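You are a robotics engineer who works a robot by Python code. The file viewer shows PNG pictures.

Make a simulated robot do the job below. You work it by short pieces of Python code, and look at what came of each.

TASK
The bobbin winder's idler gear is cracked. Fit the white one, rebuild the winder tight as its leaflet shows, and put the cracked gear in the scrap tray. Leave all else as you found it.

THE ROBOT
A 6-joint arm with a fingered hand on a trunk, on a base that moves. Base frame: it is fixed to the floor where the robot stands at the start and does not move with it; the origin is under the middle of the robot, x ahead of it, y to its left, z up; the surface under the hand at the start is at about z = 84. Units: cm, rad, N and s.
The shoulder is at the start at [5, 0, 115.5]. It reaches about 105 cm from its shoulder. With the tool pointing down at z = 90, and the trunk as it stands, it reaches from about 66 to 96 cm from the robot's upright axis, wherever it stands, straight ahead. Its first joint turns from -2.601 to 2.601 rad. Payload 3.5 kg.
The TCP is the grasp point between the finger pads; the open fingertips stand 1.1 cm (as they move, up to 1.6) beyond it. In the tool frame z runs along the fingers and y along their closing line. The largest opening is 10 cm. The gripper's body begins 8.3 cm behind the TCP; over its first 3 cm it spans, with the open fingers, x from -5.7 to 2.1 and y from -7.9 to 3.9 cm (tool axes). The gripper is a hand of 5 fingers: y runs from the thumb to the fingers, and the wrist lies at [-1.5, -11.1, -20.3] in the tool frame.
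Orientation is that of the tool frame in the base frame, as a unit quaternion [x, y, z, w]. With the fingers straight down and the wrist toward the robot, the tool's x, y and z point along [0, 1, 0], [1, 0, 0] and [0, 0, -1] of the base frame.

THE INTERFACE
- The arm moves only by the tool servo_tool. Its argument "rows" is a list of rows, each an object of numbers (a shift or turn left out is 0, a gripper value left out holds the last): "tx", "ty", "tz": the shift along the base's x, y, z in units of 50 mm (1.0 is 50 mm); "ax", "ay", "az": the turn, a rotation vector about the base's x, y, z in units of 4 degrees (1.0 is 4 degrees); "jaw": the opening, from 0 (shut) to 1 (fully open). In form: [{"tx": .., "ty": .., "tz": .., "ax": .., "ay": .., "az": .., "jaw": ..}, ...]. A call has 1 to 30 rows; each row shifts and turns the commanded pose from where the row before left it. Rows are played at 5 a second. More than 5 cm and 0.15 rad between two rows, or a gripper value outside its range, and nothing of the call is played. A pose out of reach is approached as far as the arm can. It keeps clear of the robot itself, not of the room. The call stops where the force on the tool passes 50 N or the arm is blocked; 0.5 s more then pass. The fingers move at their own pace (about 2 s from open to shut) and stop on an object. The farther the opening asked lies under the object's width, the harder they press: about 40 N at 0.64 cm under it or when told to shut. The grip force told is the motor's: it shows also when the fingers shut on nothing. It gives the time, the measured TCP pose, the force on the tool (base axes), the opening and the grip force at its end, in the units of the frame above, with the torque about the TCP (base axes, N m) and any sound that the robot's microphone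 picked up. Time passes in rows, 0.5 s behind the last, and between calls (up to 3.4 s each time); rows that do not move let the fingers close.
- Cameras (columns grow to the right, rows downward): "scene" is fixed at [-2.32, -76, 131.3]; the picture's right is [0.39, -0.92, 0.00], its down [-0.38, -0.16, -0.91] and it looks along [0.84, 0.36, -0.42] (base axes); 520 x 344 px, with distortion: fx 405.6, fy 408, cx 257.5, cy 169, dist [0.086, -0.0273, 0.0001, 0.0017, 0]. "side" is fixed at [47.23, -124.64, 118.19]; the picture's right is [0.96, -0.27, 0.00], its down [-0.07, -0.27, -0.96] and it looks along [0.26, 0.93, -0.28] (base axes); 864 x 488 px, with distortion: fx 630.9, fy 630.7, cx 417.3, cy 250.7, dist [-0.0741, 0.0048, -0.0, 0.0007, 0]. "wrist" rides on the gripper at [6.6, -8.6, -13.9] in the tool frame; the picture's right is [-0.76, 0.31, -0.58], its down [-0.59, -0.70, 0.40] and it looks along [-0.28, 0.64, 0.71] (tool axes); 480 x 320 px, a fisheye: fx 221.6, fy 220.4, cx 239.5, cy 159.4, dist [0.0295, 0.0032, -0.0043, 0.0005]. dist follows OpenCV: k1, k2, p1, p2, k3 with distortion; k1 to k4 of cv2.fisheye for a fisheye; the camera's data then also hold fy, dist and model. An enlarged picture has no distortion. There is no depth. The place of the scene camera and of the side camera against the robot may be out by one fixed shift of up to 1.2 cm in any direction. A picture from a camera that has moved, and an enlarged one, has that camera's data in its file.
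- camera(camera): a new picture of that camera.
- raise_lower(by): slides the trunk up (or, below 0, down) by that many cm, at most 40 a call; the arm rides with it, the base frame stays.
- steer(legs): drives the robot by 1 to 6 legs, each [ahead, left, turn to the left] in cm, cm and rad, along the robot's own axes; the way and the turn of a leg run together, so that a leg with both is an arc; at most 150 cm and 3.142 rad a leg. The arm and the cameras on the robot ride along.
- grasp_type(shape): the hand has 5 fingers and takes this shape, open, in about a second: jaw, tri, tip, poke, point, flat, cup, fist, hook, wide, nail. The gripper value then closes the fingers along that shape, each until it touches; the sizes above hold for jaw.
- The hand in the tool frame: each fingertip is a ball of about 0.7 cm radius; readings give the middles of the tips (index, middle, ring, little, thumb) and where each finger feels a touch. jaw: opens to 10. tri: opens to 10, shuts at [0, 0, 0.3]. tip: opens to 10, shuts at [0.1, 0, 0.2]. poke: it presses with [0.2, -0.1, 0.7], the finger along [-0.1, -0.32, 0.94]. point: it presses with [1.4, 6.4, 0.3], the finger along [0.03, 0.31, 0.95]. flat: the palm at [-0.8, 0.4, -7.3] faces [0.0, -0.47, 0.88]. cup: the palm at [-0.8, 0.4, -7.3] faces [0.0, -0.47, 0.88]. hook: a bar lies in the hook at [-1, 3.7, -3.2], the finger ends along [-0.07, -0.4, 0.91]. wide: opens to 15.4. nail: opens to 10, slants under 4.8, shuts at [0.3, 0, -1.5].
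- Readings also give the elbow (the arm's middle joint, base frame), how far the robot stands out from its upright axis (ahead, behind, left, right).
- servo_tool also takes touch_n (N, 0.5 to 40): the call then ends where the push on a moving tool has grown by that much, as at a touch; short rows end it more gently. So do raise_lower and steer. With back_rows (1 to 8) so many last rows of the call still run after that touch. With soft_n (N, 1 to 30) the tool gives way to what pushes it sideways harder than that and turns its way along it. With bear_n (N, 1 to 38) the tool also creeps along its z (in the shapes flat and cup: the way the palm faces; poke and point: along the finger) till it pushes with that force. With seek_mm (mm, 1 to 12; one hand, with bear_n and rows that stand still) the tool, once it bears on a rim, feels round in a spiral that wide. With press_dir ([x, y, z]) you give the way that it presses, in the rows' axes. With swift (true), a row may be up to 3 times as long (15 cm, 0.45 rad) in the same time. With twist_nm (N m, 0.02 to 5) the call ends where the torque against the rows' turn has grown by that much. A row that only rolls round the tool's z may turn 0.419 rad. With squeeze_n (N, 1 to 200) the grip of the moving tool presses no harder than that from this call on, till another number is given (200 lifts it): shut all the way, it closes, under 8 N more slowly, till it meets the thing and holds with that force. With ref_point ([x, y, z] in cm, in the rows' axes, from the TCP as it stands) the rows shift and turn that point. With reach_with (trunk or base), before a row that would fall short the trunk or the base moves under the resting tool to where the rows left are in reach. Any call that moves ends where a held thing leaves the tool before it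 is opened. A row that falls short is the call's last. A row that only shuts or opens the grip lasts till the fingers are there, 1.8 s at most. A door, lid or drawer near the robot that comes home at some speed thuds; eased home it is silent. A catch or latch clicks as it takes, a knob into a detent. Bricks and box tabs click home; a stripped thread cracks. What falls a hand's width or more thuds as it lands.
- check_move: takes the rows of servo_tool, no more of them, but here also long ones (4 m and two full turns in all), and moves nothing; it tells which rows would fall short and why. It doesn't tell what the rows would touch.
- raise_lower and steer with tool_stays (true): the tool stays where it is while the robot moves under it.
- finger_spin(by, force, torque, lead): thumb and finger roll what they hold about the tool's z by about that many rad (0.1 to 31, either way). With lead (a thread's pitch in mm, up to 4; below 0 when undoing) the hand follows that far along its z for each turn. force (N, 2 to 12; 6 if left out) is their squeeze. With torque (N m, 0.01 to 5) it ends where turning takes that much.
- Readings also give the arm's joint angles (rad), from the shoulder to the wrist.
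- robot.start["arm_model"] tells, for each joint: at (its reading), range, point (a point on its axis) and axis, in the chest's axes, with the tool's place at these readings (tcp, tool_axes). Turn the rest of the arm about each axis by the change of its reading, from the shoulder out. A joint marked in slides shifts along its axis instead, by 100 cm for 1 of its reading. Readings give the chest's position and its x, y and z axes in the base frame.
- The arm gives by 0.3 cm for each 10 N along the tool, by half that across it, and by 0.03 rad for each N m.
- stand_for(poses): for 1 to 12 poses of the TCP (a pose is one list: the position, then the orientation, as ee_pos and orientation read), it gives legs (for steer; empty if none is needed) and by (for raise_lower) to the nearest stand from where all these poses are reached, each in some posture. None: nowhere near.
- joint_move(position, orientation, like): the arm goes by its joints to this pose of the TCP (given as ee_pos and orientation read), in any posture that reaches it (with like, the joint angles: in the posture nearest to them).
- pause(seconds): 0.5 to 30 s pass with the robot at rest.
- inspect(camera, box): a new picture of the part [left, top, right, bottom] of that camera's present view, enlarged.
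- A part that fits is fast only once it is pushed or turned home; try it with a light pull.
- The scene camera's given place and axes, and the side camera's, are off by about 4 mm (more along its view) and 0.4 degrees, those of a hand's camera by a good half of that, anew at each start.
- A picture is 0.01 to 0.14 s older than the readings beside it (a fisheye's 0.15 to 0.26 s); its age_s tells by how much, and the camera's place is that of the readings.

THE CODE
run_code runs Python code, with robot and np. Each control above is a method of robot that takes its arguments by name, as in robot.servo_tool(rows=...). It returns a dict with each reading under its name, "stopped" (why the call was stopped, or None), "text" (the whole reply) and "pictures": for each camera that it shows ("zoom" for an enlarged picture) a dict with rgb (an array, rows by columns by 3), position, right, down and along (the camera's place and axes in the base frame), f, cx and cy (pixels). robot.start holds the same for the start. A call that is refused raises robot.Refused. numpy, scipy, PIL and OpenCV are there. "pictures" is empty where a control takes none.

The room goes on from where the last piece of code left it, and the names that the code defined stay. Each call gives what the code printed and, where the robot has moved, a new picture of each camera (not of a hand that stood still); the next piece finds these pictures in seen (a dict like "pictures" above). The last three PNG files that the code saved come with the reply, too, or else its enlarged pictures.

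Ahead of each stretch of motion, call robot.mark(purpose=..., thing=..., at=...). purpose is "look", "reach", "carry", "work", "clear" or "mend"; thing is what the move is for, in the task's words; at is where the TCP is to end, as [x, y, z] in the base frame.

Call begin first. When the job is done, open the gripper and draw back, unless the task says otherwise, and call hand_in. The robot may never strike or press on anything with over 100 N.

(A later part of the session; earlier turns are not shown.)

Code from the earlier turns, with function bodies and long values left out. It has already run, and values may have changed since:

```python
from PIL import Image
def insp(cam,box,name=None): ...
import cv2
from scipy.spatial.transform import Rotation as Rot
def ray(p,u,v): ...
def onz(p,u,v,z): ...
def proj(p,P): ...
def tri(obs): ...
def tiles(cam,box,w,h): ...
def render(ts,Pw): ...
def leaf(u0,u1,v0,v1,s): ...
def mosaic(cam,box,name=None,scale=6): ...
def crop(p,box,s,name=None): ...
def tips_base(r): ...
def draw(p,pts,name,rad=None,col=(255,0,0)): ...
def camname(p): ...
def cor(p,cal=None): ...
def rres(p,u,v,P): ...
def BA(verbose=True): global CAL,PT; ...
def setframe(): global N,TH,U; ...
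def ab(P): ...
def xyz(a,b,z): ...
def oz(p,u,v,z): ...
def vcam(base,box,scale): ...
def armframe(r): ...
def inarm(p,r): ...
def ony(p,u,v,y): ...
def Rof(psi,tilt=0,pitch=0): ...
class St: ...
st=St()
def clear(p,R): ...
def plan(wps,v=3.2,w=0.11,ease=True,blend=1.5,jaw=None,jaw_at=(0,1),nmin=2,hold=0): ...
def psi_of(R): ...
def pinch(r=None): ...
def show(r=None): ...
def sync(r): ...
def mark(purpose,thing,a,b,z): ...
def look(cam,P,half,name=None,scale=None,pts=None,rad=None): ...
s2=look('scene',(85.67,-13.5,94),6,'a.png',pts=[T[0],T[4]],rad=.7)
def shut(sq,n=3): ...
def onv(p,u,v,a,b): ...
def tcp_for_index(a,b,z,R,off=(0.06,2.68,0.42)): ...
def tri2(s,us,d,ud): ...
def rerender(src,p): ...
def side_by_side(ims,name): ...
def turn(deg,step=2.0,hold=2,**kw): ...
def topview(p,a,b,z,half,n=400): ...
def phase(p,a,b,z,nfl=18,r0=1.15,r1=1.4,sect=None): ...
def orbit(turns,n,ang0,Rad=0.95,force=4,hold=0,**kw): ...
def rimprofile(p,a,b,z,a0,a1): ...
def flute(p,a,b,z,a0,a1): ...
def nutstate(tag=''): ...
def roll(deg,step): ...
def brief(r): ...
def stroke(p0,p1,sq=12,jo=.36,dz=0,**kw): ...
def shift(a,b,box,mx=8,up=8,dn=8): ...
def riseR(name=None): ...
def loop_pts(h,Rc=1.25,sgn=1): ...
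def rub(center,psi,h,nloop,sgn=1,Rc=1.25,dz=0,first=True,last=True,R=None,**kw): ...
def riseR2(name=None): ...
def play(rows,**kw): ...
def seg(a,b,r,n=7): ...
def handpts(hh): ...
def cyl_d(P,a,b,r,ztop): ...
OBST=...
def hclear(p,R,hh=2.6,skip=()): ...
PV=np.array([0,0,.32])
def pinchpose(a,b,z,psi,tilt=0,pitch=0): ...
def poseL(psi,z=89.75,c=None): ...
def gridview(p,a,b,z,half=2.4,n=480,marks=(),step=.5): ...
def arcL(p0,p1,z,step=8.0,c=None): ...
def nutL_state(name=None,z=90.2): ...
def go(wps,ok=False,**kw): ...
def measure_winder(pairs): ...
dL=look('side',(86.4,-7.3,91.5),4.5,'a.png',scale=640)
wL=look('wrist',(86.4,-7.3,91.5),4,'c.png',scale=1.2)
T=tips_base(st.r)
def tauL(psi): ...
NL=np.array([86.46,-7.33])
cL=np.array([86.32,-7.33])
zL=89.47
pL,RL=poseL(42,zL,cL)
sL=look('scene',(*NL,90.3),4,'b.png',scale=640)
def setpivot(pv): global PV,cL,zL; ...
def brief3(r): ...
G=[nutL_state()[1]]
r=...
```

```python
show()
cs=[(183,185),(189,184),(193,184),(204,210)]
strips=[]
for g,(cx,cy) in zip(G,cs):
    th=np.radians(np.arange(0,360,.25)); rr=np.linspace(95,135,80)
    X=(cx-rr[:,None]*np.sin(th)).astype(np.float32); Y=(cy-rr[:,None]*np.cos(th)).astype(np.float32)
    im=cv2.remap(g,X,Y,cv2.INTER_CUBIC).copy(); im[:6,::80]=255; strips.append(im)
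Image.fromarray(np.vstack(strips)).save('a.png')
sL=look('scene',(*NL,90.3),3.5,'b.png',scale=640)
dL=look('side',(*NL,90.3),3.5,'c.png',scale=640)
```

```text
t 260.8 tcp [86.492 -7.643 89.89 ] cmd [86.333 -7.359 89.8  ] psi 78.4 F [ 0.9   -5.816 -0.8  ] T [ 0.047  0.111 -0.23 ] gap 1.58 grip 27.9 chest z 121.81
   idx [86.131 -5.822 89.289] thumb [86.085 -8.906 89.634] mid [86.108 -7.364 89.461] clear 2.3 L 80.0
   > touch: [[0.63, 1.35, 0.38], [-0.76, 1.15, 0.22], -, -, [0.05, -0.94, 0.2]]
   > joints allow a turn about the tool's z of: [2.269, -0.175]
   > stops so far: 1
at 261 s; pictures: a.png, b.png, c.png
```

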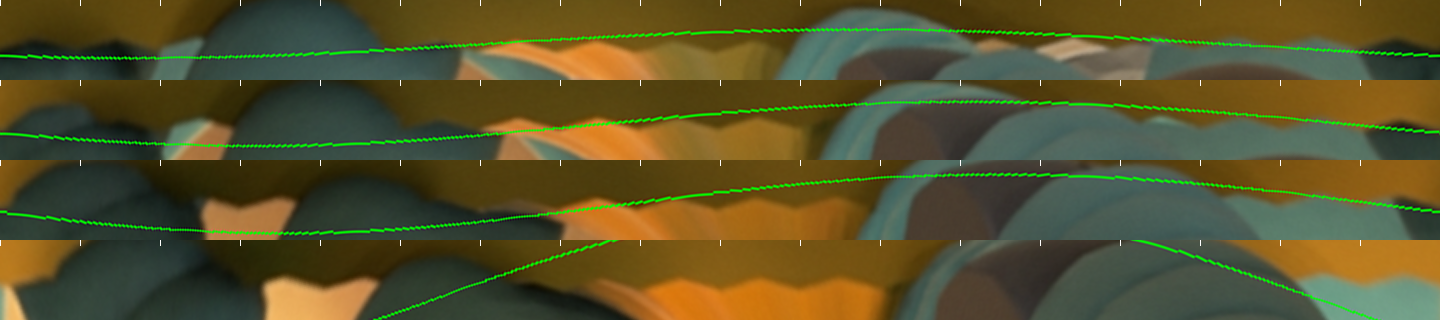

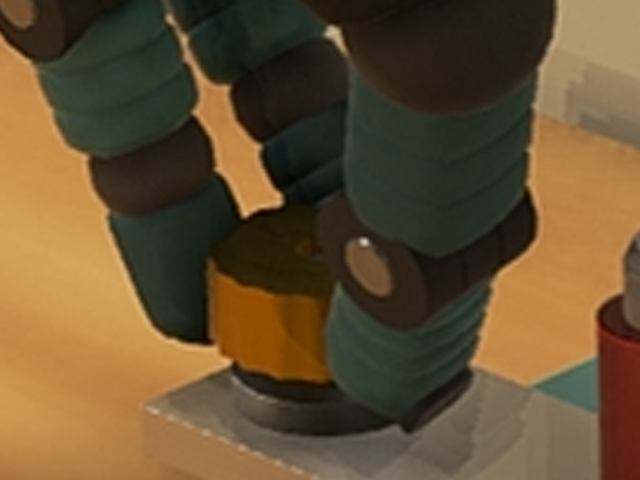

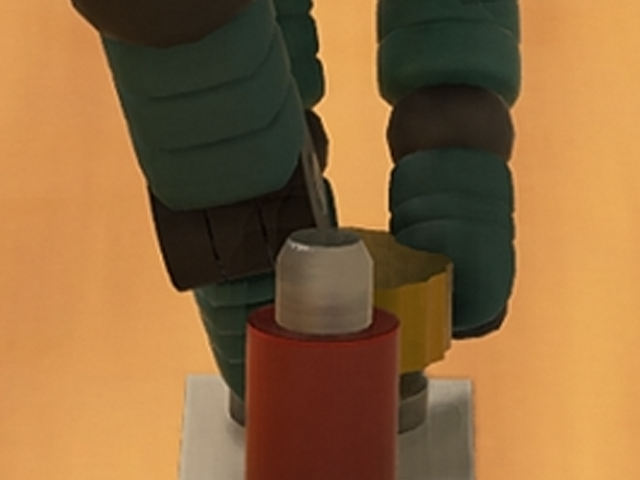

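```python
def unroll(g,c=None):
    if c is None:
        gr=cv2.GaussianBlur(g.astype(np.float32),(0,0),2); s=(gr[...,0]-gr[...,2])/(gr.sum(-1)+30)
        sub=s[130:250,130:250]; m=(sub<np.percentile(sub,9)); ys,xs=np.nonzero(m); c=(130+np.median(xs),130+np.median(ys))
    th=np.radians(np.arange(0,360,.25)); rr=np.linspace(95,135,70)
    X=(c[0]-rr[:,None]*np.sin(th)).astype(np.float32); Y=(c[1]-rr[:,None]*np.cos(th)).astype(np.float32)
    im=cv2.remap(g,X,Y,cv2.INTER_CUBIC).copy(); im[:6,::80]=255; return im
def nutL_state(z=90.2):
    w=look('wrist',(*NL,z),3.2,scale=1.2); return w,topview(w,*NL,z,2.0,360)
cL=np.array([86.44,-7.22]); zL=89.5
r=play([dict(jaw=.42)]+arcL(79,42,zL,7),quiet=True);brief3(r)
r=play([dict(jaw=0.)]+[dict(tx=0.)]*4,squeeze_n=200,quiet=True);brief3(r)
G=[nutL_state()[1]]
for p0,p1 in [(42,61),(61,80)]:
    r=play(arcL(p0,p1,zL+(.12 if p1>70 else .06),6),twist_nm=.8,quiet=True);brief3(r); G.append(nutL_state()[1])
    if r['stopped'] or np.hypot(*r['force'][:2])>9 or abs(r['fingertips'][4][0])>.75: break
side_by_side(G,'a.png')
```

```text
t 264.8 psi 42 F [-0.1 -0.3 -1.2] Tz -0.03 grip 0.0 idx [0.94, 2.8, 0.46] mid [-0.82, 2.89, 0.37] th [-0.02, -2.91, 0.25] z 89.98 []
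t 267.4 psi 42 F [ 2.1  0.4 -0.1] Tz 0.04 grip 39.7 idx [1.23, 1.62, 0.45] mid [-0.72, 1.69, 0.34] th [-0.17, -1.34, 0.24] z 89.92 []
t 268.9 psi 60 F [ 10.2 -11.3  -2.3] Tz -0.15 grip 39.8 idx [0.95, 1.97, 0.39] mid [-0.81, 0.63, 0.02] th [0.44, -1.27, 0.08] z 89.9 []
at 269 s; pictures: scene, wrist, side, a.png
```

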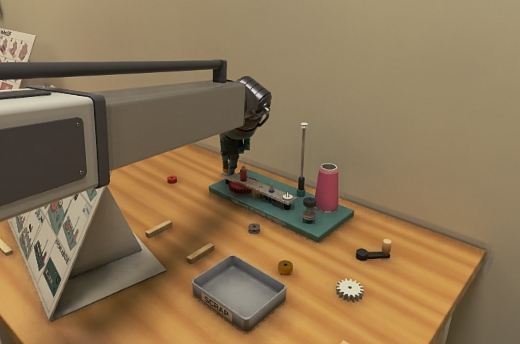

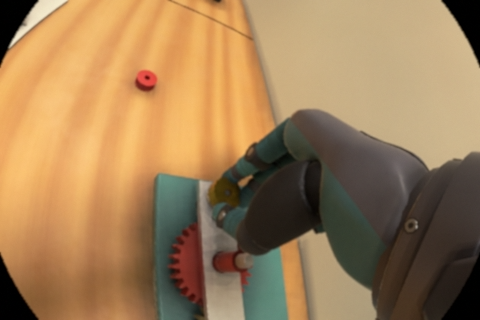

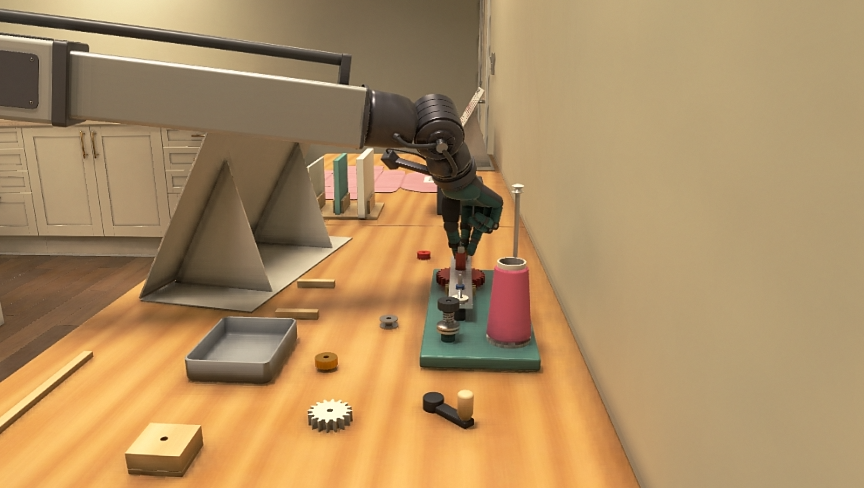

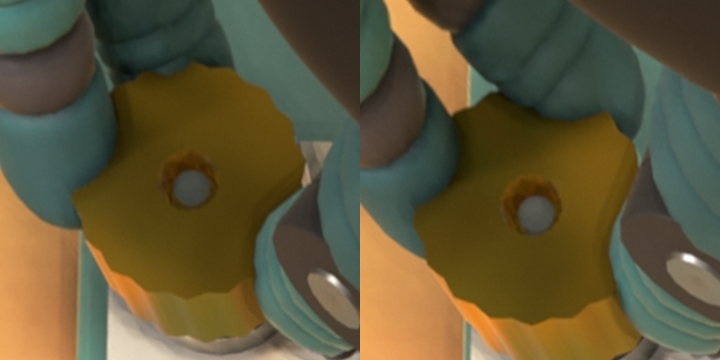

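```python
r=robot.pause(seconds=.5); st.r=r; show(r); print(r['fingertips'])
mark('mend','left thumb nut',*ab(st.p))
r=play([dict(jaw=.42)],quiet=True);brief3(r)
w,g=nutL_state()
sL=look('scene',(*NL,90.3),4,'b.png',scale=640)
side_by_side([g,topview(s2,85.74,-7.35,90.19,2.0,360),topview(sL,*NL,90.19,2.0,360)],'a.png')
print(flute(s2,85.74,-7.35,90.19,-10,110))
```

```text
t 269.4 tcp [86.613 -8.066 89.99 ] cmd [86.349 -7.406 89.9  ] psi 60.2 F [  8.219 -11.585  -0.6  ] T [ 0.086 -0.066 -0.18 ] gap 1.1 grip 40.1 chest z 121.54
   idx [86.716 -5.842 89.599] thumb [85.761 -9.03  89.874] mid [86.239 -7.436 89.737] clear 2.6 L 80.1
   > mean force: [3.67, -13.03, -1.89]
   > touch: [[0.89, 1.51, 0.37], [-0.71, 0.1, 0.16], -, -, [0.37, -0.83, 0.05]]
   > stops so far: 1
[[1.02, 1.98, 0.39], [-1.12, -0.04, -0.42], [-2.36, -1.88, -5.58], [-3.22, -1.7, -6.27], [0.26, -1.26, 0.11]]
t 273.1 psi 61 F [-0.4  0.3  0.4] Tz 0.03 grip 0.1 idx [0.86, 2.79, 0.42] mid [-0.85, 2.81, 0.43] th [-0.06, -2.94, 0.27] z 90.46 []
(0.6, 0.031)
at 273 s; pictures: scene, wrist, side, b.png, a.png
```

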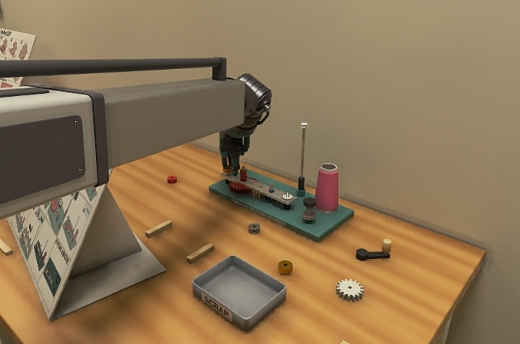

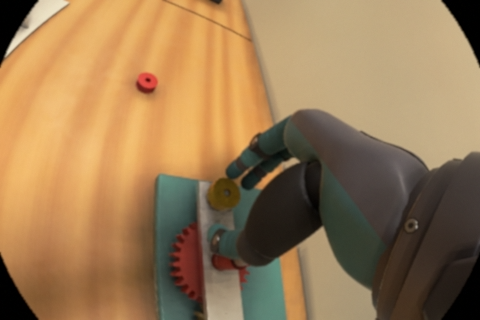

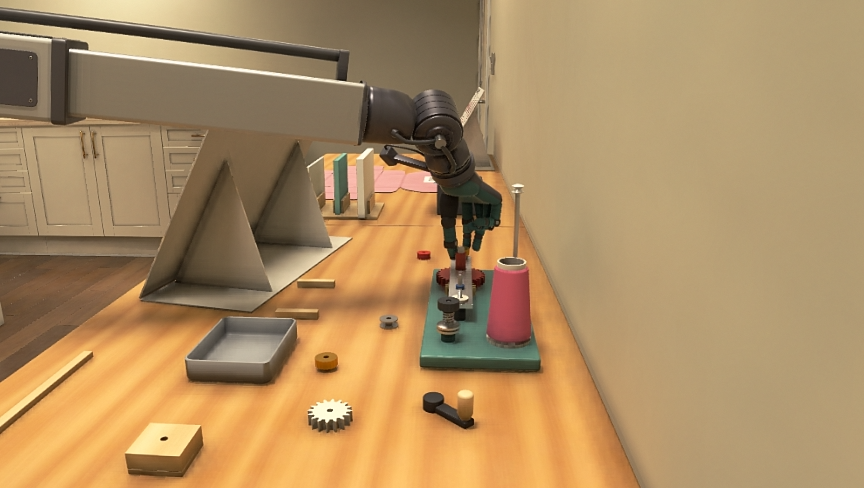

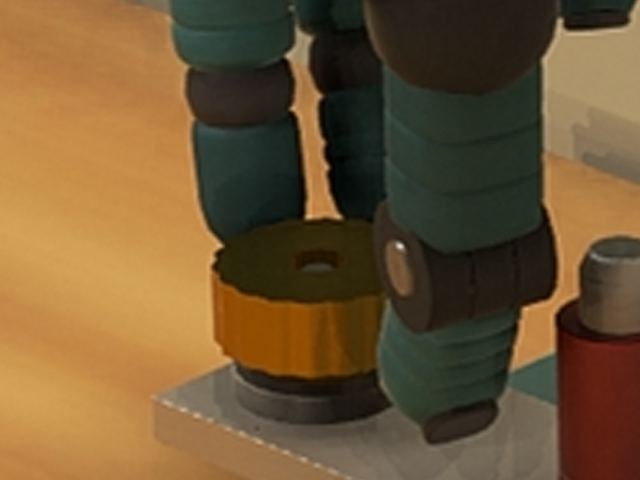

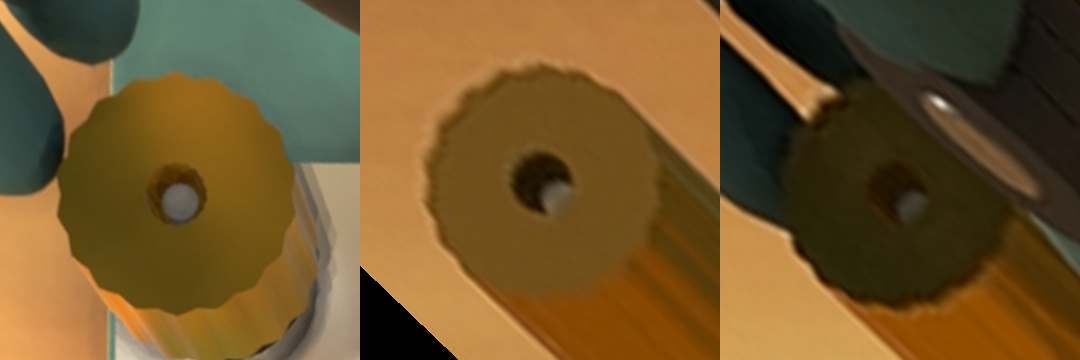

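```python
show(); print(st.r['joint angles'], st.r['trunk travel left (down, up)'], st.r['chest position'], st.r['robot x, y, heading'])
T=tips_base(st.r)
sL=look('scene',(*NL,90.3),4,'a.png',scale=640,pts=T[[0,1,4]],rad=.7)
dL=look('side',(*NL,90.3),4,'b.png',scale=640,pts=T[[0,1,4]],rad=.7)
print(proj(cor(sL),T[[0,1,4]]),proj(cor(dL),T[[0,1,4]]))
```

```text
t 273.1 tcp [86.531 -8.294 90.46 ] cmd [86.349 -7.406 89.9  ] psi 60.6 F [-0.412  0.284  0.4  ] T [0.009 0.035 0.03 ] gap 4.21 grip 0.1 chest z 121.66
   idx [87.156 -5.442 90.043] thumb [ 85.141 -10.885  90.181] mid [86.149 -8.163 90.112] clear 2.7 L 79.9
   > mean force: [-0.28, -0.98, -0.15]
   > joints allow a turn about the tool's z of: [1.745, -0.175]
   > stops so far: 1
[-0.312, 1.435, 0.0, 0.321, 0.522, -0.998, -0.962] [-71.2, -0.2] [-11.81, -39.24, 121.66] [-11.94, -39.63, -0.352]
[[259.914 210.995]
 [388.956 192.082]
 [457.141 370.603]] [[380.132 225.481]
 [499.988 244.672]
 [222.781 333.986]]
at 273 s; pictures: a.png, b.png
```

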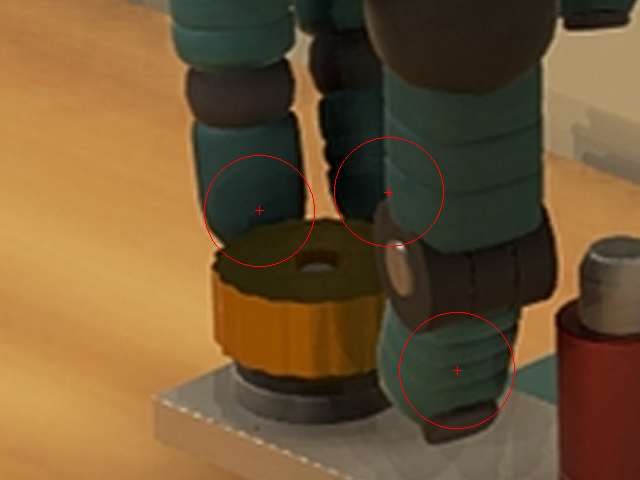

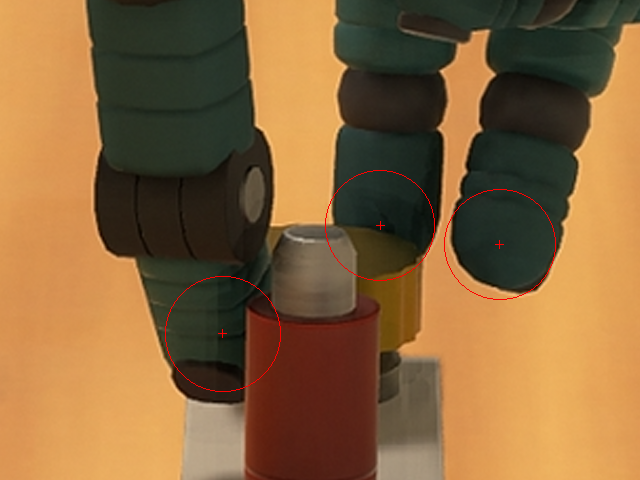

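```python
PV=np.array([0,0,.32])
for da,db in [(0,0),(-1.5,-1),(-2,-2),(-3,-1.5),(-3,-2.5),(-3,-3),(-2,-3),(-3.5,-2),(-2.5,-3.5)]:
    c=(85.74+da,-7.35+db); out=[]
    for tau in (-6,0,6):
        ok=[ps for ps in range(0,130) if (lambda q:q[0]>=1.9 and q[1]<=80.8)(clear(*pinchpose(*c,89.6,ps,tau)))]
        out.append((tau,ok[0],ok[-1]) if ok else None)
    print(da,db,out)
```

```text
0 0 [(-6, 71, 78), (0, 59, 67), (6, 46, 58)]
-1.5 -1 [(-6, 67, 88), (0, 55, 77), (6, 43, 67)]
-2 -2 [(-6, 61, 92), (0, 50, 81), (6, 37, 71)]
-3 -1.5 [(-6, 67, 97), (0, 55, 86), (6, 42, 75)]
-3 -2.5 [(-6, 60, 98), (0, 49, 87), (6, 36, 77)]
-3 -3 [(-6, 57, 99), (0, 46, 88), (6, 33, 77)]
-2 -3 [(-6, 55, 94), (0, 44, 83), (6, 32, 72)]
-3.5 -2 [(-6, 64, 100), (0, 53, 89), (6, 40, 78)]
-2.5 -3.5 [(-6, 53, 97), (0, 42, 86), (6, 30, 75)]
at 273 s; pictures: none, as the robot has not moved
```

```python
sync(st.r)
NL=np.array([86.35,-7.36]); cL=NL.copy(); zL=89.47; PV=np.array([0,.2,.32])
def settle(p,R,tol=.15,jaw=None):
    """one small correction when the reading is off the wanted pose"""
    e=p-np.array(st.r['ee_pos'])
    if np.abs(e).max()>tol:
        d=e/5; r=play([dict(tx=float(d[0]),ty=float(d[1]),tz=float(d[2]))],quiet=True); st.p=p.copy()
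    return ab(p-np.array(st.r['ee_pos']))
def touches(r):
    l=[x for x in r['text'].split('\n') if x.startswith('touch')]
    if not l: return None
    t=eval(l[0][6:].replace('-,','None,').replace(', -]',', None]')); R=Rot.from_quat(r['orientation'])
    return [None if q is None else ab(np.array(r['ee_pos'])+R.apply(q)).round(2).tolist() for q in t]
pL,RL=poseL(42,zL,cL)
mark('reach','left thumb nut',*ab(pL))
r=go([(pL,RL)],v=.6,w=.11,ease=False); print(settle(pL,RL))
r=play([dict(jaw=0.)]+[dict(tx=0.)]*3,squeeze_n=33,quiet=True);brief3(r);print(touches(r),ab(r['ee_pos']))
G=[nutL_state()[1]]
dL=look('side',(*NL,90.3),4,'b.png',scale=560)
side_by_side(G,'a.png')
```

```text
t 275.1 tcp [86.233 -6.78  89.48 ] cmd [86.229 -7.552 89.76 ] psi 42.3 F [0.031 0.221 0.1  ] T [-0.032 -0.032  0.01 ] gap 4.21 grip 0.1 chest z 121.66
   idx [87.674 -4.218 89.237] thumb [84.062 -8.763 89.204] mid [85.868 -6.49  89.221] clear 2.4 L 79.8
   > joints allow a turn about the tool's z of: [1.222, -0.175]
   > stops so far: 1
[0.212 0.111 0.114]
t 278.4 psi 42 F [2.5 5.6 0.8] Tz 0.0 grip 33.4 idx [0.48, 1.43, 0.3] mid [-0.49, 1.74, 0.28] th [0.36, -1.14, 0.21] z 89.6 []
[[86.53, -6.24, 89.39], [87.35, -6.68, 89.21], None, None, [85.15, -7.62, 89.45]] [85.979 -7.372 89.6  ]
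at 278 s; pictures: scene, wrist, side, b.png, a.png
```

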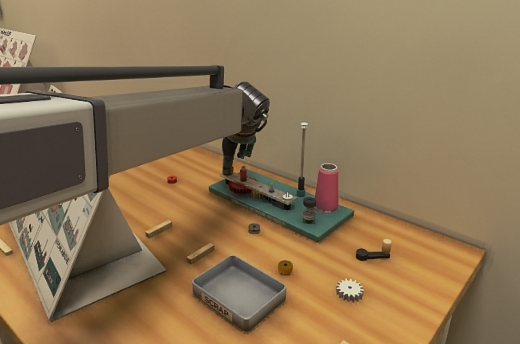

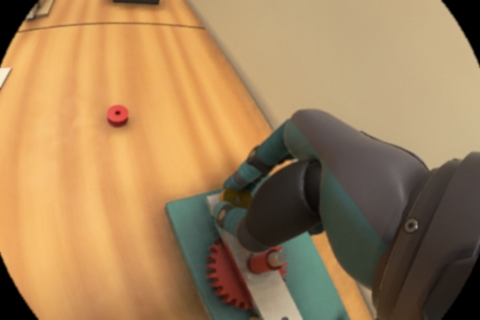

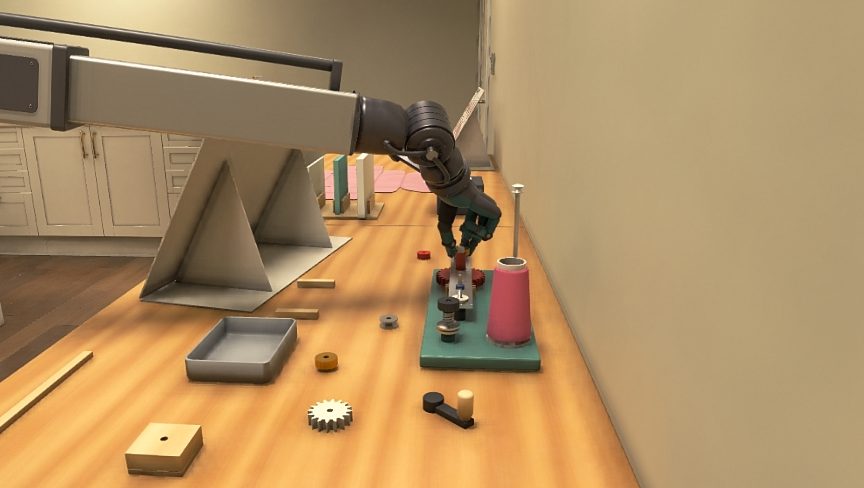

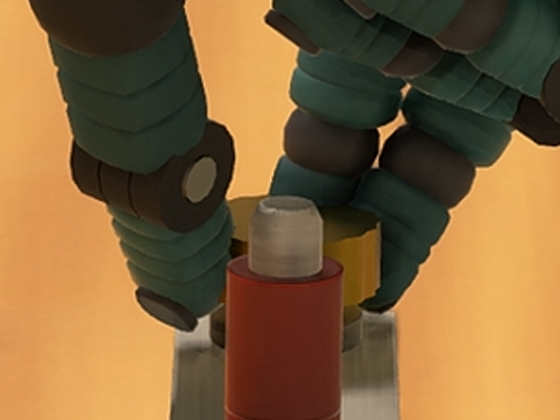

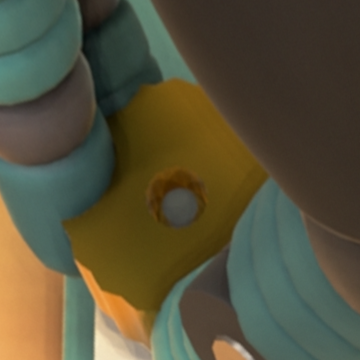

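```python
def arc2(p0,p1,z0,z1,s0,s1,step=7.0,c=None):
    """stroke with a sideways offset s (along the hand's level x) running from s0 to s1"""
    c=cL if c is None else c
    n=int(np.ceil(abs(p1-p0)/step*1.2)); rows=[]; p,R=st.p,st.R
    for t in np.linspace(0,1,n+1)[1:]:
        ps=p0+(p1-p0)*t; q,Q=poseL(ps,z0+(z1-z0)*t,c); q=q+Rof(ps).apply([s0+(s1-s0)*t,0,0])
        d=(q-p)/5; a=np.degrees((Q*R.inv()).as_rotvec())/4; p,R=q,Q
        rows.append(dict(tx=float(d[0]),ty=float(d[1]),tz=float(d[2]),ax=float(a[0]),ay=float(a[1]),az=float(a[2])))
        cc,L=clear(q,Q); assert cc>1.5 and L<81.0,(cc,L)
    return rows
mark('work','left thumb nut',*ab(poseL(79,zL,cL)[0]))
G=[G[0]]
for p0,p1,z0,z1,s0,s1 in [(42,60,zL,zL+.15,0,-.3),(60,79,zL+.15,zL+.25,-.3,-.3)]:
    r=play(arc2(p0,p1,z0,z1,s0,s1,8),twist_nm=.8,quiet=True);brief3(r);print(touches(r),ab(r['ee_pos']),ab(r['wrist_torque'])); G.append(nutL_state()[1])
    if r['stopped'] or np.hypot(*r['force'][:2])>11 or abs(r['fingertips'][4][0])>1.0: break
side_by_side(G,'a.png')
```

```text
t 279.5 psi 60 F [-8.   4.  -1.6] Tz -0.08 grip 33.2 idx [1.11, 0.88, 0.31] mid [-0.7, 1.43, 0.13] th [0.76, -0.93, 0.08] z 89.63 []
[[85.65, -6.49, 89.32], [87.27, -6.52, 89.44], None, None, [85.22, -7.82, 89.63]] [86.014 -7.413 89.63 ] [ 0.013 -0.006 -0.08 ]
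t 280.6 psi 79 F [-9.9 13.9 -5.5] Tz 0.17 grip 32.7 idx [0.89, 0.69, 0.25] mid [-0.75, 1.21, 0.25] th [0.31, 0.48, -0.23] z 89.83 []
[None, [87.08, -6.03, 89.68], None, None, None] [85.879 -6.857 89.83 ] [-0.048  0.047  0.17 ]
at 281 s; pictures: scene, wrist, side, a.png
```

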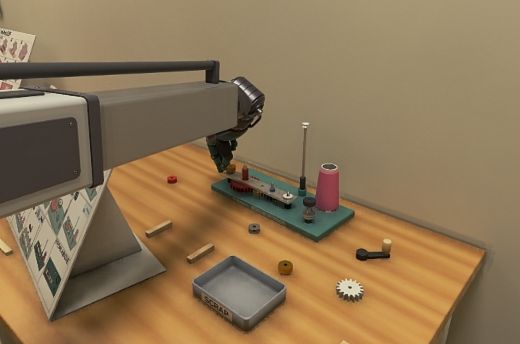

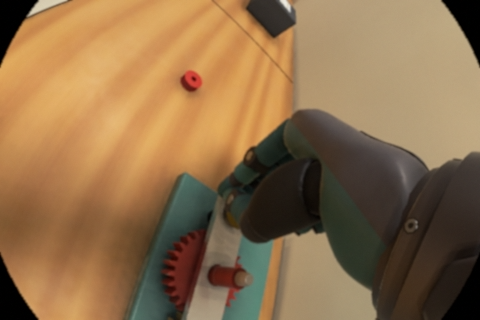

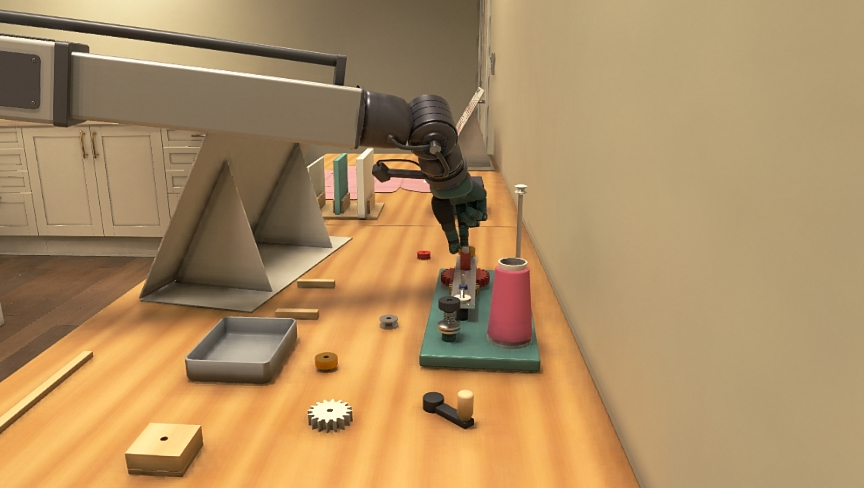

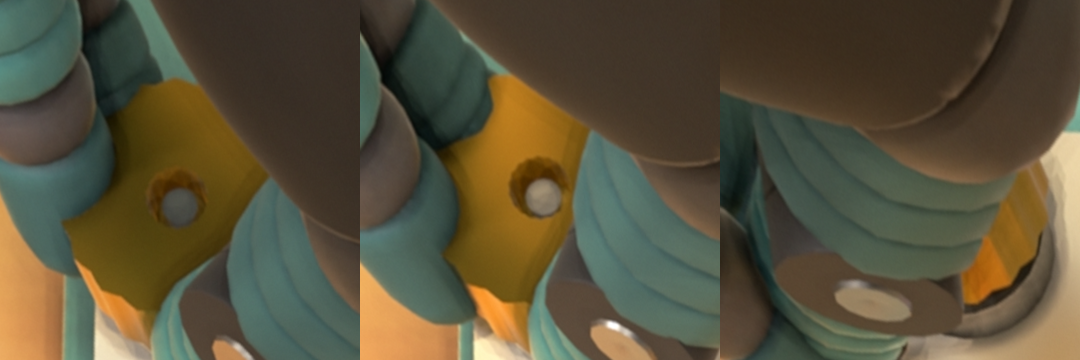

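```python
mark('mend','left thumb nut',86.6,-7.6,92.3)
d=xyz(-.7,.5,0)/5
r=play([dict(tx=float(d[0]),ty=float(d[1]),jaw=.42),dict(tx=0.),dict(tx=0.)],quiet=True);brief3(r);print(r['stopped'],ab(r['ee_pos']),ab(st.p))
```

```text
t 281.7 psi 79 F [-0.2  0.5 -0.4] Tz 0.01 grip 0.0 idx [0.78, 2.78, 0.43] mid [-0.88, 2.87, 0.45] th [-0.04, -3.02, 0.32] z 89.9 []
None [85.561 -7.07  89.9  ] [85.83  -7.098 90.034]
at 282 s; pictures: scene, wrist, side
```

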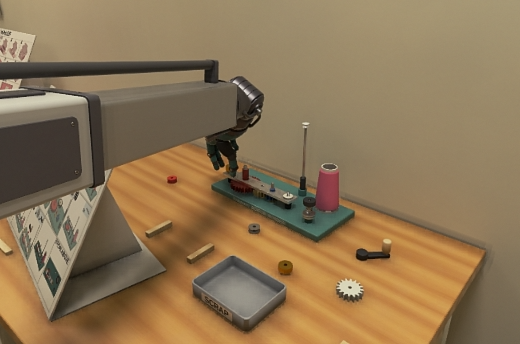

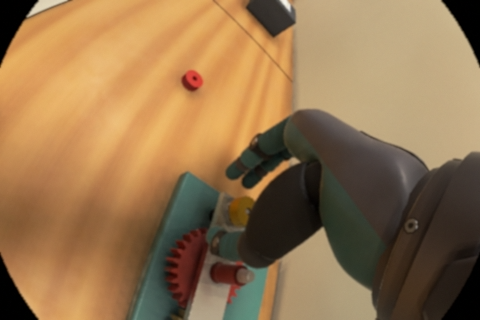

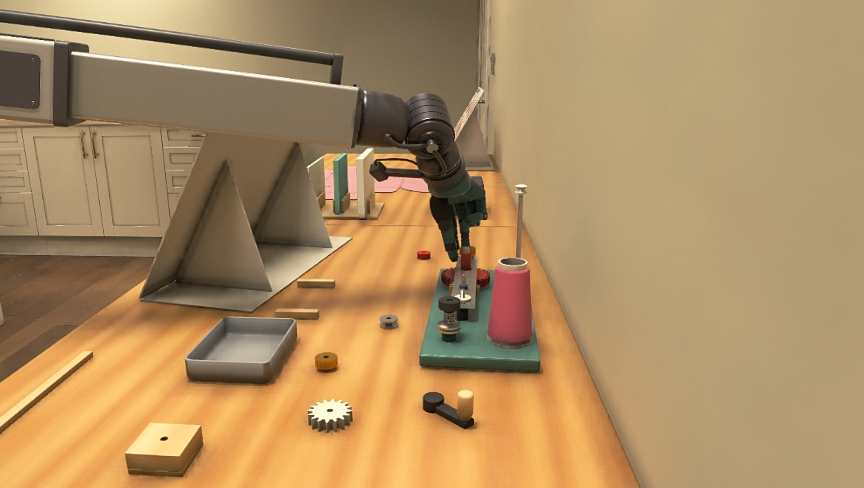

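```python
sL=look('scene',(87.2,-9,90.5),5,'a.png',scale=700)
dL=look('side',(87.2,-9,90.5),5,'b.png',scale=700)
wL=look('wrist',(87.2,-7.5,90.2),4,scale=1.2)
side_by_side([gridview(wL,87.4,-7.4,90.19,2.4,480,marks=[(87.4,-7.4,1.3,(0,255,0))])],'c.png')
```

```text
at 282 s; pictures: a.png, b.png, c.png
```

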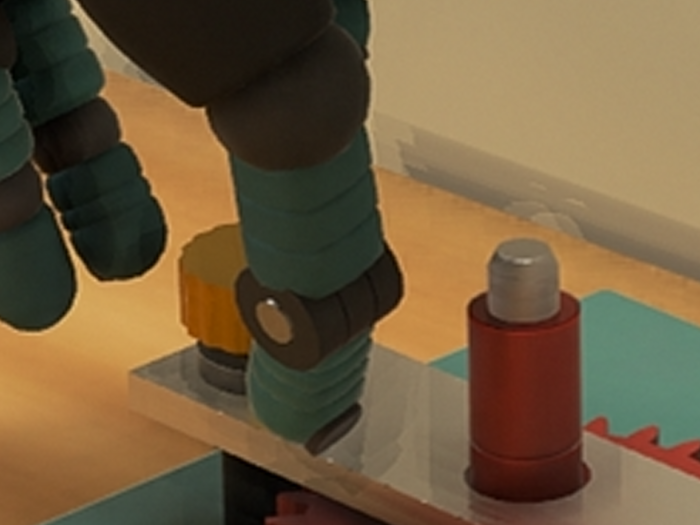

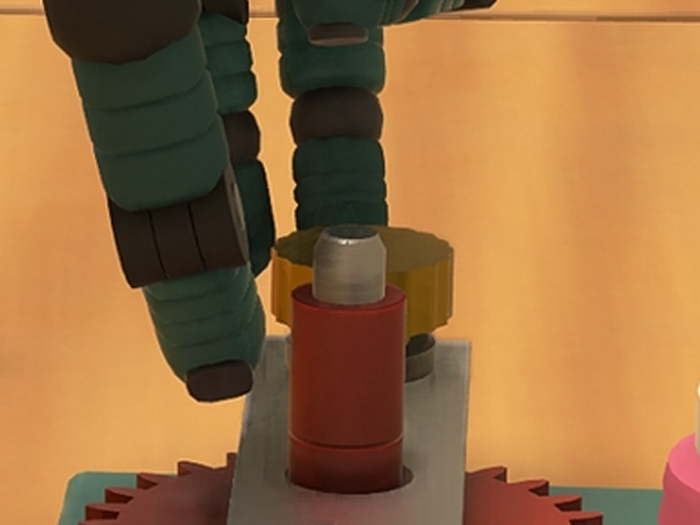

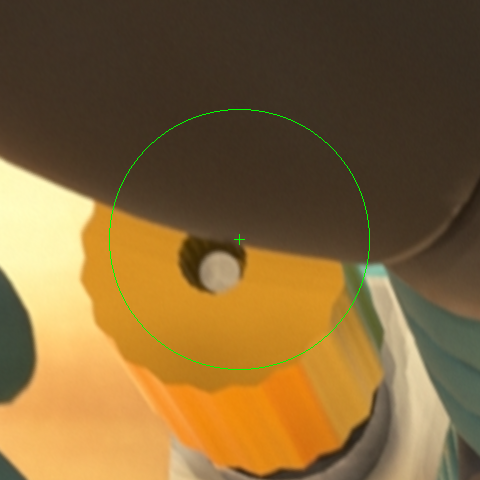

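```python
print(oz(dL,363,248,90.19),oz(sL,271,256,90.19),tri2(sL,(524,251),dL,(350,233)))
st.p=st.p+xyz(-.2,.0,-.1)
NL=np.array([87.28,-7.18]); PV=np.array([0,.2,.32])
pL,RL=pinchpose(*NL,89.66,42,9.5); print(clear(pL,RL))
mark('mend','bobbin winder',*ab(pL))
r=go([(pL,RL)],v=.8,w=.1)
G=[nutL_state()[1]]; side_by_side(G,'a.png'); print(ab(st.r['ee_pos']+Rot.from_quat(st.r['orientation']).apply(PV)))
```

```text
[87.331 -7.125 90.19 ] [87.311 -7.266 90.19 ] (array([ 86.99 , -12.58 ,  91.946]), [0.01, 0.01])
(np.float64(2.555764119569109), np.float64(80.14151793953876))
t 284.2 tcp [87.18  -7.369 89.87 ] cmd [87.196 -7.362 89.984] psi 42.2 F [-1.264 -0.319  0.6  ] T [ 0.016  0.016 -0.03 ] gap 4.33 grip 0.0 chest z 121.73
   idx [88.677 -4.88  89.577] thumb [85.082 -9.253 89.496] mid [86.879 -7.066 89.537] clear 2.6 L 80.2
   > joints allow a turn about the tool's z of: [1.222, -0.175]
   > stops so far: 1
[87.293 -7.195 89.555]
at 284 s; pictures: scene, wrist, side, a.png
```

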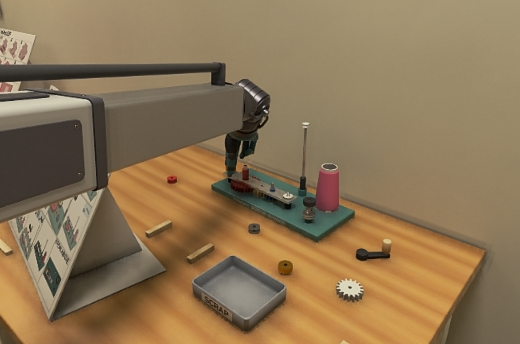

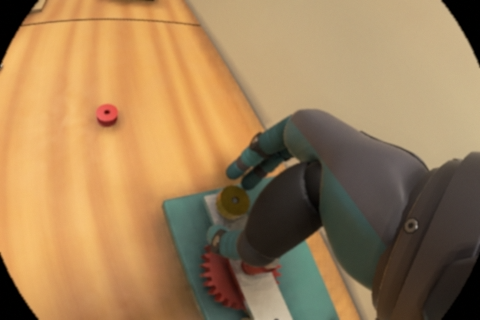

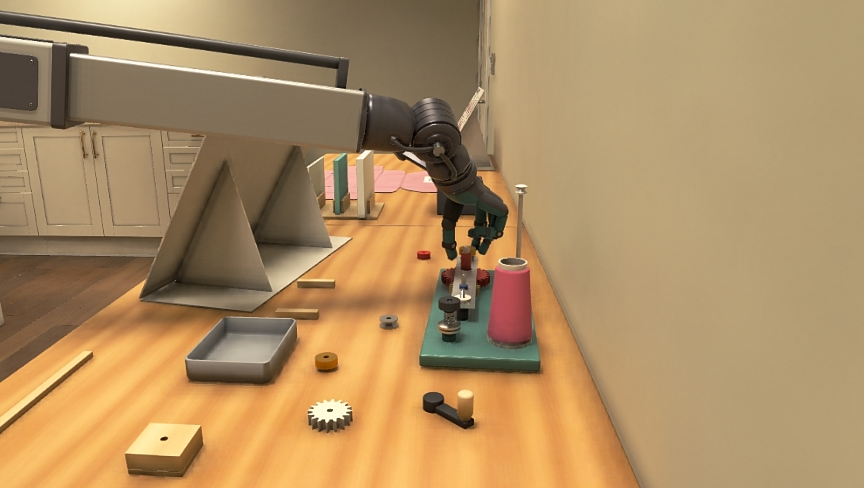

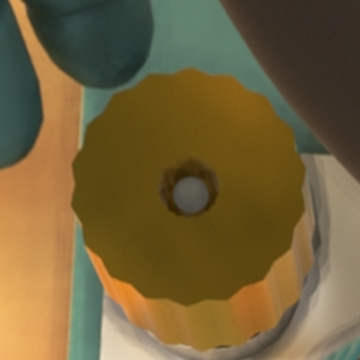

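```python
r=play([dict(tz=.03,jaw=0.)]+[dict(tx=0.)]*6,squeeze_n=22,quiet=True);brief3(r);print(touches(r))
mark('mend','bobbin winder',*ab(st.p+xyz(-3.2,-1.8,0)))
r=go([(st.p+xyz(-1.6,-.5,0),st.R)],v=.35,ok=True,servo=dict(touch_n=30));brief3(r)
G=[topview(look('wrist',ab(st.p),3.2,scale=1.2),*ab(st.p)[:2],90.2,2.0,360)]
if not r['stopped'] and abs(r['fingertips'][4][0])<.6 and r['finger_gap']>1.2:
    r=go([(st.p+xyz(-1.8,-1.5,0),st.R)],v=.35,ok=True,servo=dict(touch_n=30));brief3(r)
    G.append(topview(look('wrist',ab(st.p),3.2,scale=1.2),*ab(st.p)[:2],90.2,2.0,360))
side_by_side(G,'a.png')
```

```text
t 286.1 psi 42 F [-0.7  1.8 -0.1] Tz -0.04 grip 15.4 idx [0.77, 1.58, 0.32] mid [-0.84, 1.67, 0.38] th [0.14, -1.47, 0.22] z 89.96 []
[[87.54, -6.1, 89.82], [88.66, -7.14, 89.46], None, None, [86.5, -8.21, 89.75]]
t 287.9 tcp [85.885 -7.626 90.16 ] cmd [85.569 -7.857 90.134] psi 42.0 F [11.079  8.155 -1.9  ] T [-0.044 -0.089 -0.07 ] gap 1.81 grip 22.3 chest z 121.9
   idx [86.284 -5.75  90.033] thumb [85.242 -8.195 89.992] mid [85.763 -6.973 90.013] clear 2.5 L 78.5
   > touch: [[0.71, 1.41, 0.17], [-0.93, 1.81, 0.52], -, -, [-0.09, -0.37, -0.01]]
   > joints allow a turn about the tool's z of: [1.396, -0.349]
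   > stops so far: 1
t 287.9 psi 42 F [11.1  8.2 -1.9] Tz -0.07 grip 22.3 idx [1.09, 1.55, 0.32] mid [-0.91, 2.27, 0.52] th [-0.02, -0.86, 0.16] z 90.16 []
t 290.2 tcp [83.977 -8.731 90.27 ] cmd [83.754 -9.363 90.134] psi 42.5 F [ 8.614 20.513  0.6  ] T [ 0.089 -0.139  0.16 ] gap 1.78 grip 21.7 chest z 121.71
   idx [84.655 -6.667 89.997] thumb [83.897 -8.384 90.711] mid [84.276 -7.525 90.354] clear 2.9 L 76.5
   > touch: [[0.79, 1.78, 0.29], [-0.92, 2.69, 0.68], -, -, [-0.09, 0.38, 0.34]]
   > joints allow a turn about the tool's z of: [1.571, -0.524]
   > stops so far: 1
t 290.2 psi 42 F [ 8.6 20.5  0.6] Tz 0.16 grip 21.7 idx [1.0, 1.89, 0.47] mid [-0.99, 3.07, 0.64] th [0.38, 0.18, -0.38] z 90.27 []
at 290 s; pictures: scene, wrist, side, a.png
```

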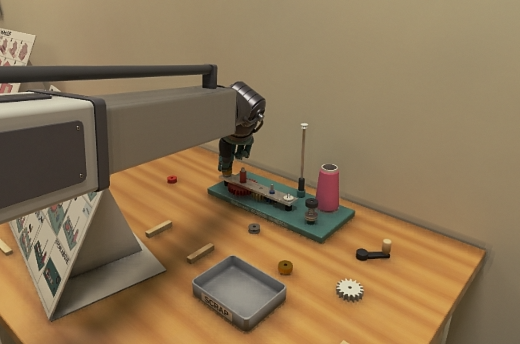

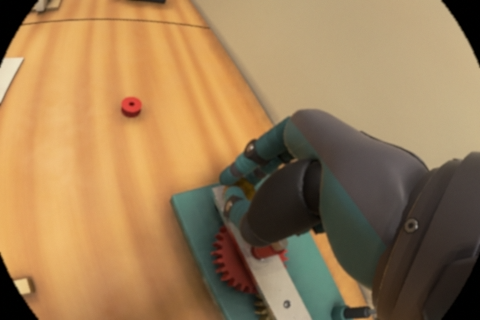

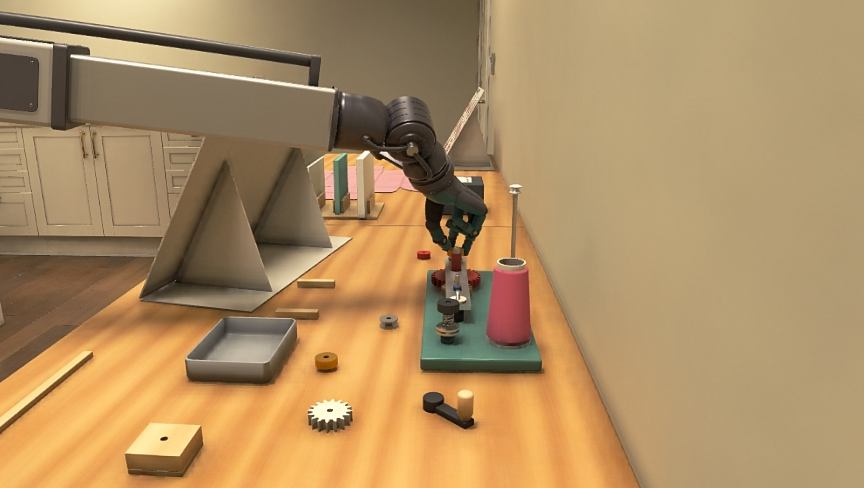

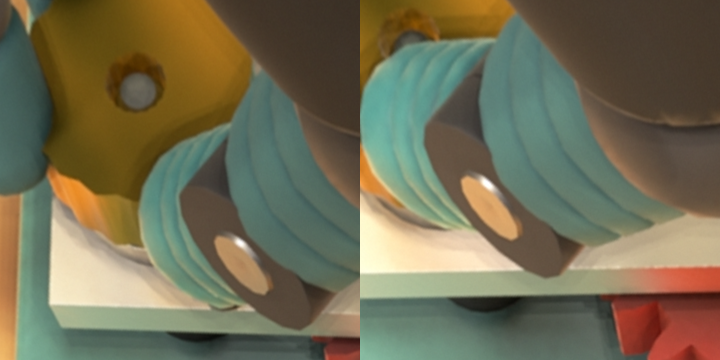

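```python
d=xyz(1.3,1.3,0)/5/2
r=play([dict(tx=float(d[0]),ty=float(d[1]),jaw=.42),dict(tx=float(d[0]),ty=float(d[1])),dict(tx=0.)],quiet=True);brief3(r);print(r['stopped'],ab(r['ee_pos']),ab(st.p))
NL=np.array([85.35,-7.9])
w,g=nutL_state()
sL=look('scene',(85.3,-9,90.5),5,'a.png',scale=600)
dL=look('side',(85.3,-9,90.5),5,'b.png',scale=600)
side_by_side([g],'c.png')
```

```text
t 291.3 psi 42 F [-1.4  1.   3.6] Tz -0.02 grip 0.1 idx [1.07, 2.43, 0.44] mid [-1.01, 3.5, 0.67] th [0.5, -0.84, -0.23] z 90.5 []
None [84.887 -8.172 90.5  ] [85.063 -8.079 90.134]
at 291 s; pictures: scene, wrist, side, a.png, b.png, c.png
```

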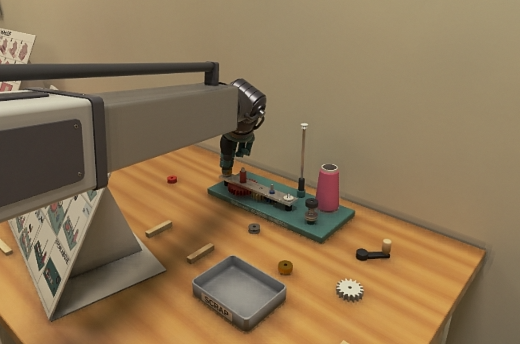

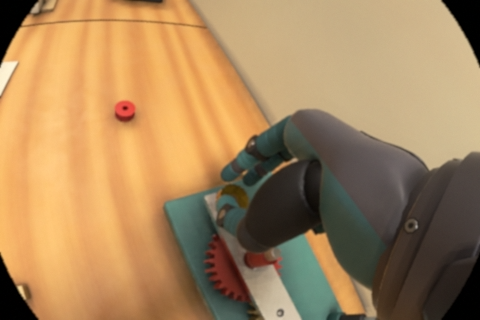

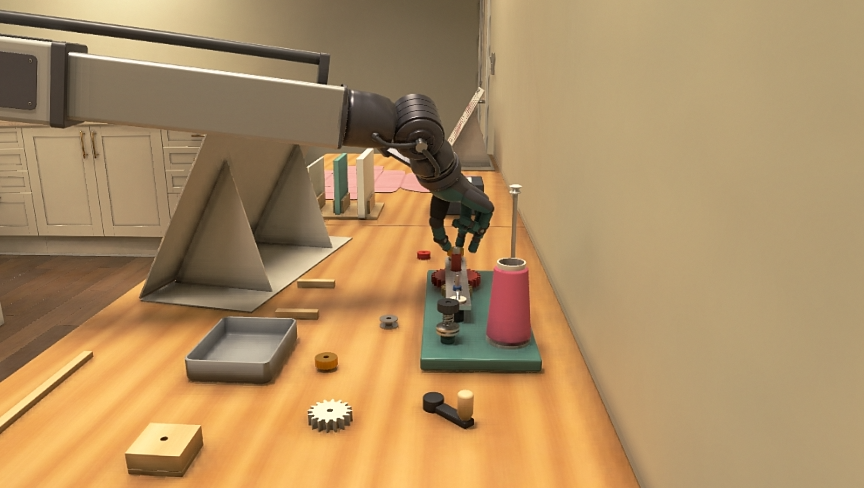

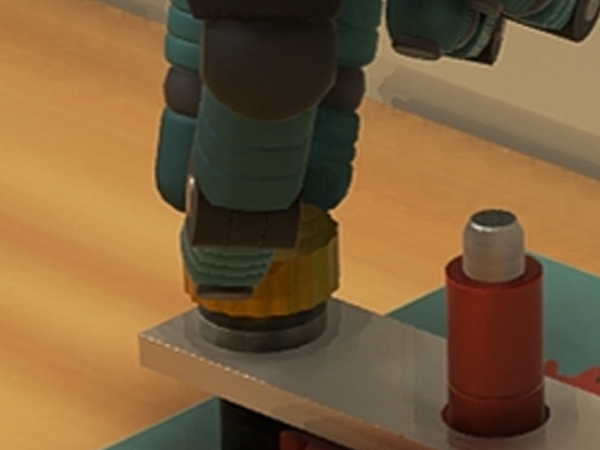

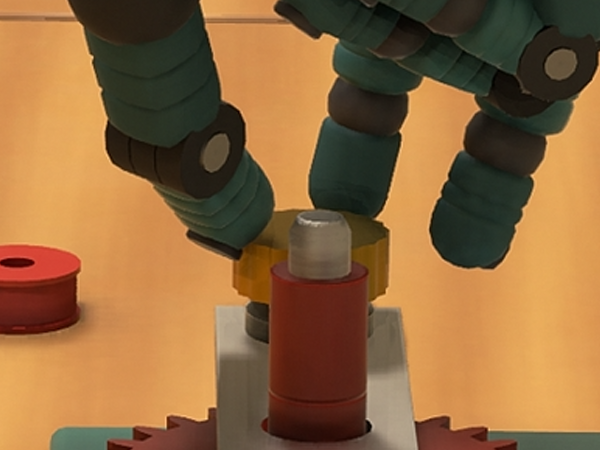

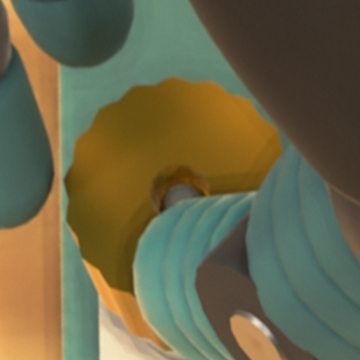

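```python
from scipy import ndimage as ndi
def findring(g,radii,cen=None,search=70,wts=None):
    f=cv2.GaussianBlur(g.astype(np.float32),(0,0),1.2); f=np.log(f+12)
    gx=np.stack([ndi.sobel(f[...,k],1) for k in range(3)],-1);gy=np.stack([ndi.sobel(f[...,k],0) for k in range(3)],-1)
    n=g.shape[0]; cen=cen or (n/2,n/2); th=np.linspace(0,2*np.pi,72,endpoint=False)
    def score(cx,cy):
        s=0
        for k,rad in enumerate(radii):
            X=(cx[...,None]+rad*np.cos(th)).astype(np.float32);Y=(cy[...,None]+rad*np.sin(th)).astype(np.float32)
            sh=X.shape; X=X.reshape(-1,sh[-1]);Y=Y.reshape(-1,sh[-1])
            a=cv2.remap(gx,X,Y,cv2.INTER_LINEAR);b=cv2.remap(gy,X,Y,cv2.INTER_LINEAR)
            v=np.linalg.norm(a*np.cos(th)[:,None]+b*np.sin(th)[:,None],axis=-1)
            s=s+(wts[k] if wts else 1)*np.sqrt(np.minimum(v,.6)).mean(-1).reshape(sh[:-1])
        return s
    cx,cy=np.meshgrid(cen[0]+np.arange(-search,search+1,1.5),cen[1]+np.arange(-search,search+1,1.5)); s=score(cx,cy); j=np.unravel_index(s.argmax(),s.shape)
    cx,cy=np.meshgrid(cx[j]+np.arange(-2,2.1,.25),cy[j]+np.arange(-2,2.1,.25)); s=score(cx,cy); j=np.unravel_index(s.argmax(),s.shape)
    return float(cx[j]),float(cy[j]),float(s[j])
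def nutw(c,z=90.19):
    """nut centre (reading frame) by the hand camera"""
    w=look('wrist',(c[0],c[1],z),3.2,scale=1.2); g=topview(w,c[0],c[1],z,2.0,360); x,y,s=findring(g,[29,115],wts=[1,.8])
    im=g.copy(); cv2.circle(im,(int(round(x)),int(round(y))),116,(0,255,0),1); cv2.circle(im,(int(round(x)),int(round(y))),29,(0,255,0),1)
    return np.array([c[0]+(179.5-y)/89.75,c[1]+(179.5-x)/89.75]),im,g,(x,y)
def offs(nut,z):
    """nut centre in the hand's level axes, from the TCP reading, at height z"""
    R=Rot.from_quat(st.r['orientation']); p=np.array(st.r['ee_pos'])+R.apply([0,0,.3]); Rp=Rof(psi_of(R)); d=Rp.inv().apply(xyz(nut[0],nut[1],0)-p); return d[:2]
print(oz(dL,311,232,90.19),oz(sL,261,229,90.19),tri2(sL,(493,219),dL,(321,218)))
r=go([(st.p+[0,0,3.8],st.R)],v=1.3)
r=robot.grasp_type(shape='tip'); st.r=r; st.jaw=1.0
NL=np.array([85.35,-7.9]); PV=np.array([0,0,.32]); OBST['stub']=[(85.48,-13.2,.72,91.05),(85.48,-13.2,.46,92.0)];OBST['studL']=[(*NL,.3,90.05)]
for psi in range(15,105,10):
    out=[]
    for tau in range(-27,24,3):
        p,R=pinchpose(*NL,89.68,psi,tau); c,L=clear(p,R); hc=hclear(p,R,skip=('studL',))[0]
        if c>=1.9 and L<=80.7 and hc>.1: out.append(tau)
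    print(psi,out)
```

```text
[85.419 -7.839 90.19 ] [85.478 -7.764 90.19 ] (array([ 85.532, -13.099,  91.94 ]), [0.0, 0.0])
t 292.6 tcp [85.035 -8.143 93.9  ] cmd [85.063 -8.079 93.934] psi 42.1 F [-0.82  -0.698 -0.7  ] T [-0.019  0.025 -0.01 ] gap 4.24 grip 0.0 chest z 121.76
   idx [86.497 -5.54  93.688] thumb [ 82.828 -10.056  93.582] mid [84.663 -7.798 93.635] clear 3.3 L 77.4
   > joints allow a turn about the tool's z of: [1.396, -0.349]
   > stops so far: 1
15 [21]
25 [15, 18, 21]
35 [12, 15, 18, 21]
45 [6, 9, 12, 15, 18]
55 [3, 6, 9]
65 [-3, 0]
75 [-9, -6, -3]
85 [-18, -15, -12, -9]
95 [-27, -24, -21, -18, -15]
at 294 s; pictures: scene, wrist, side
```

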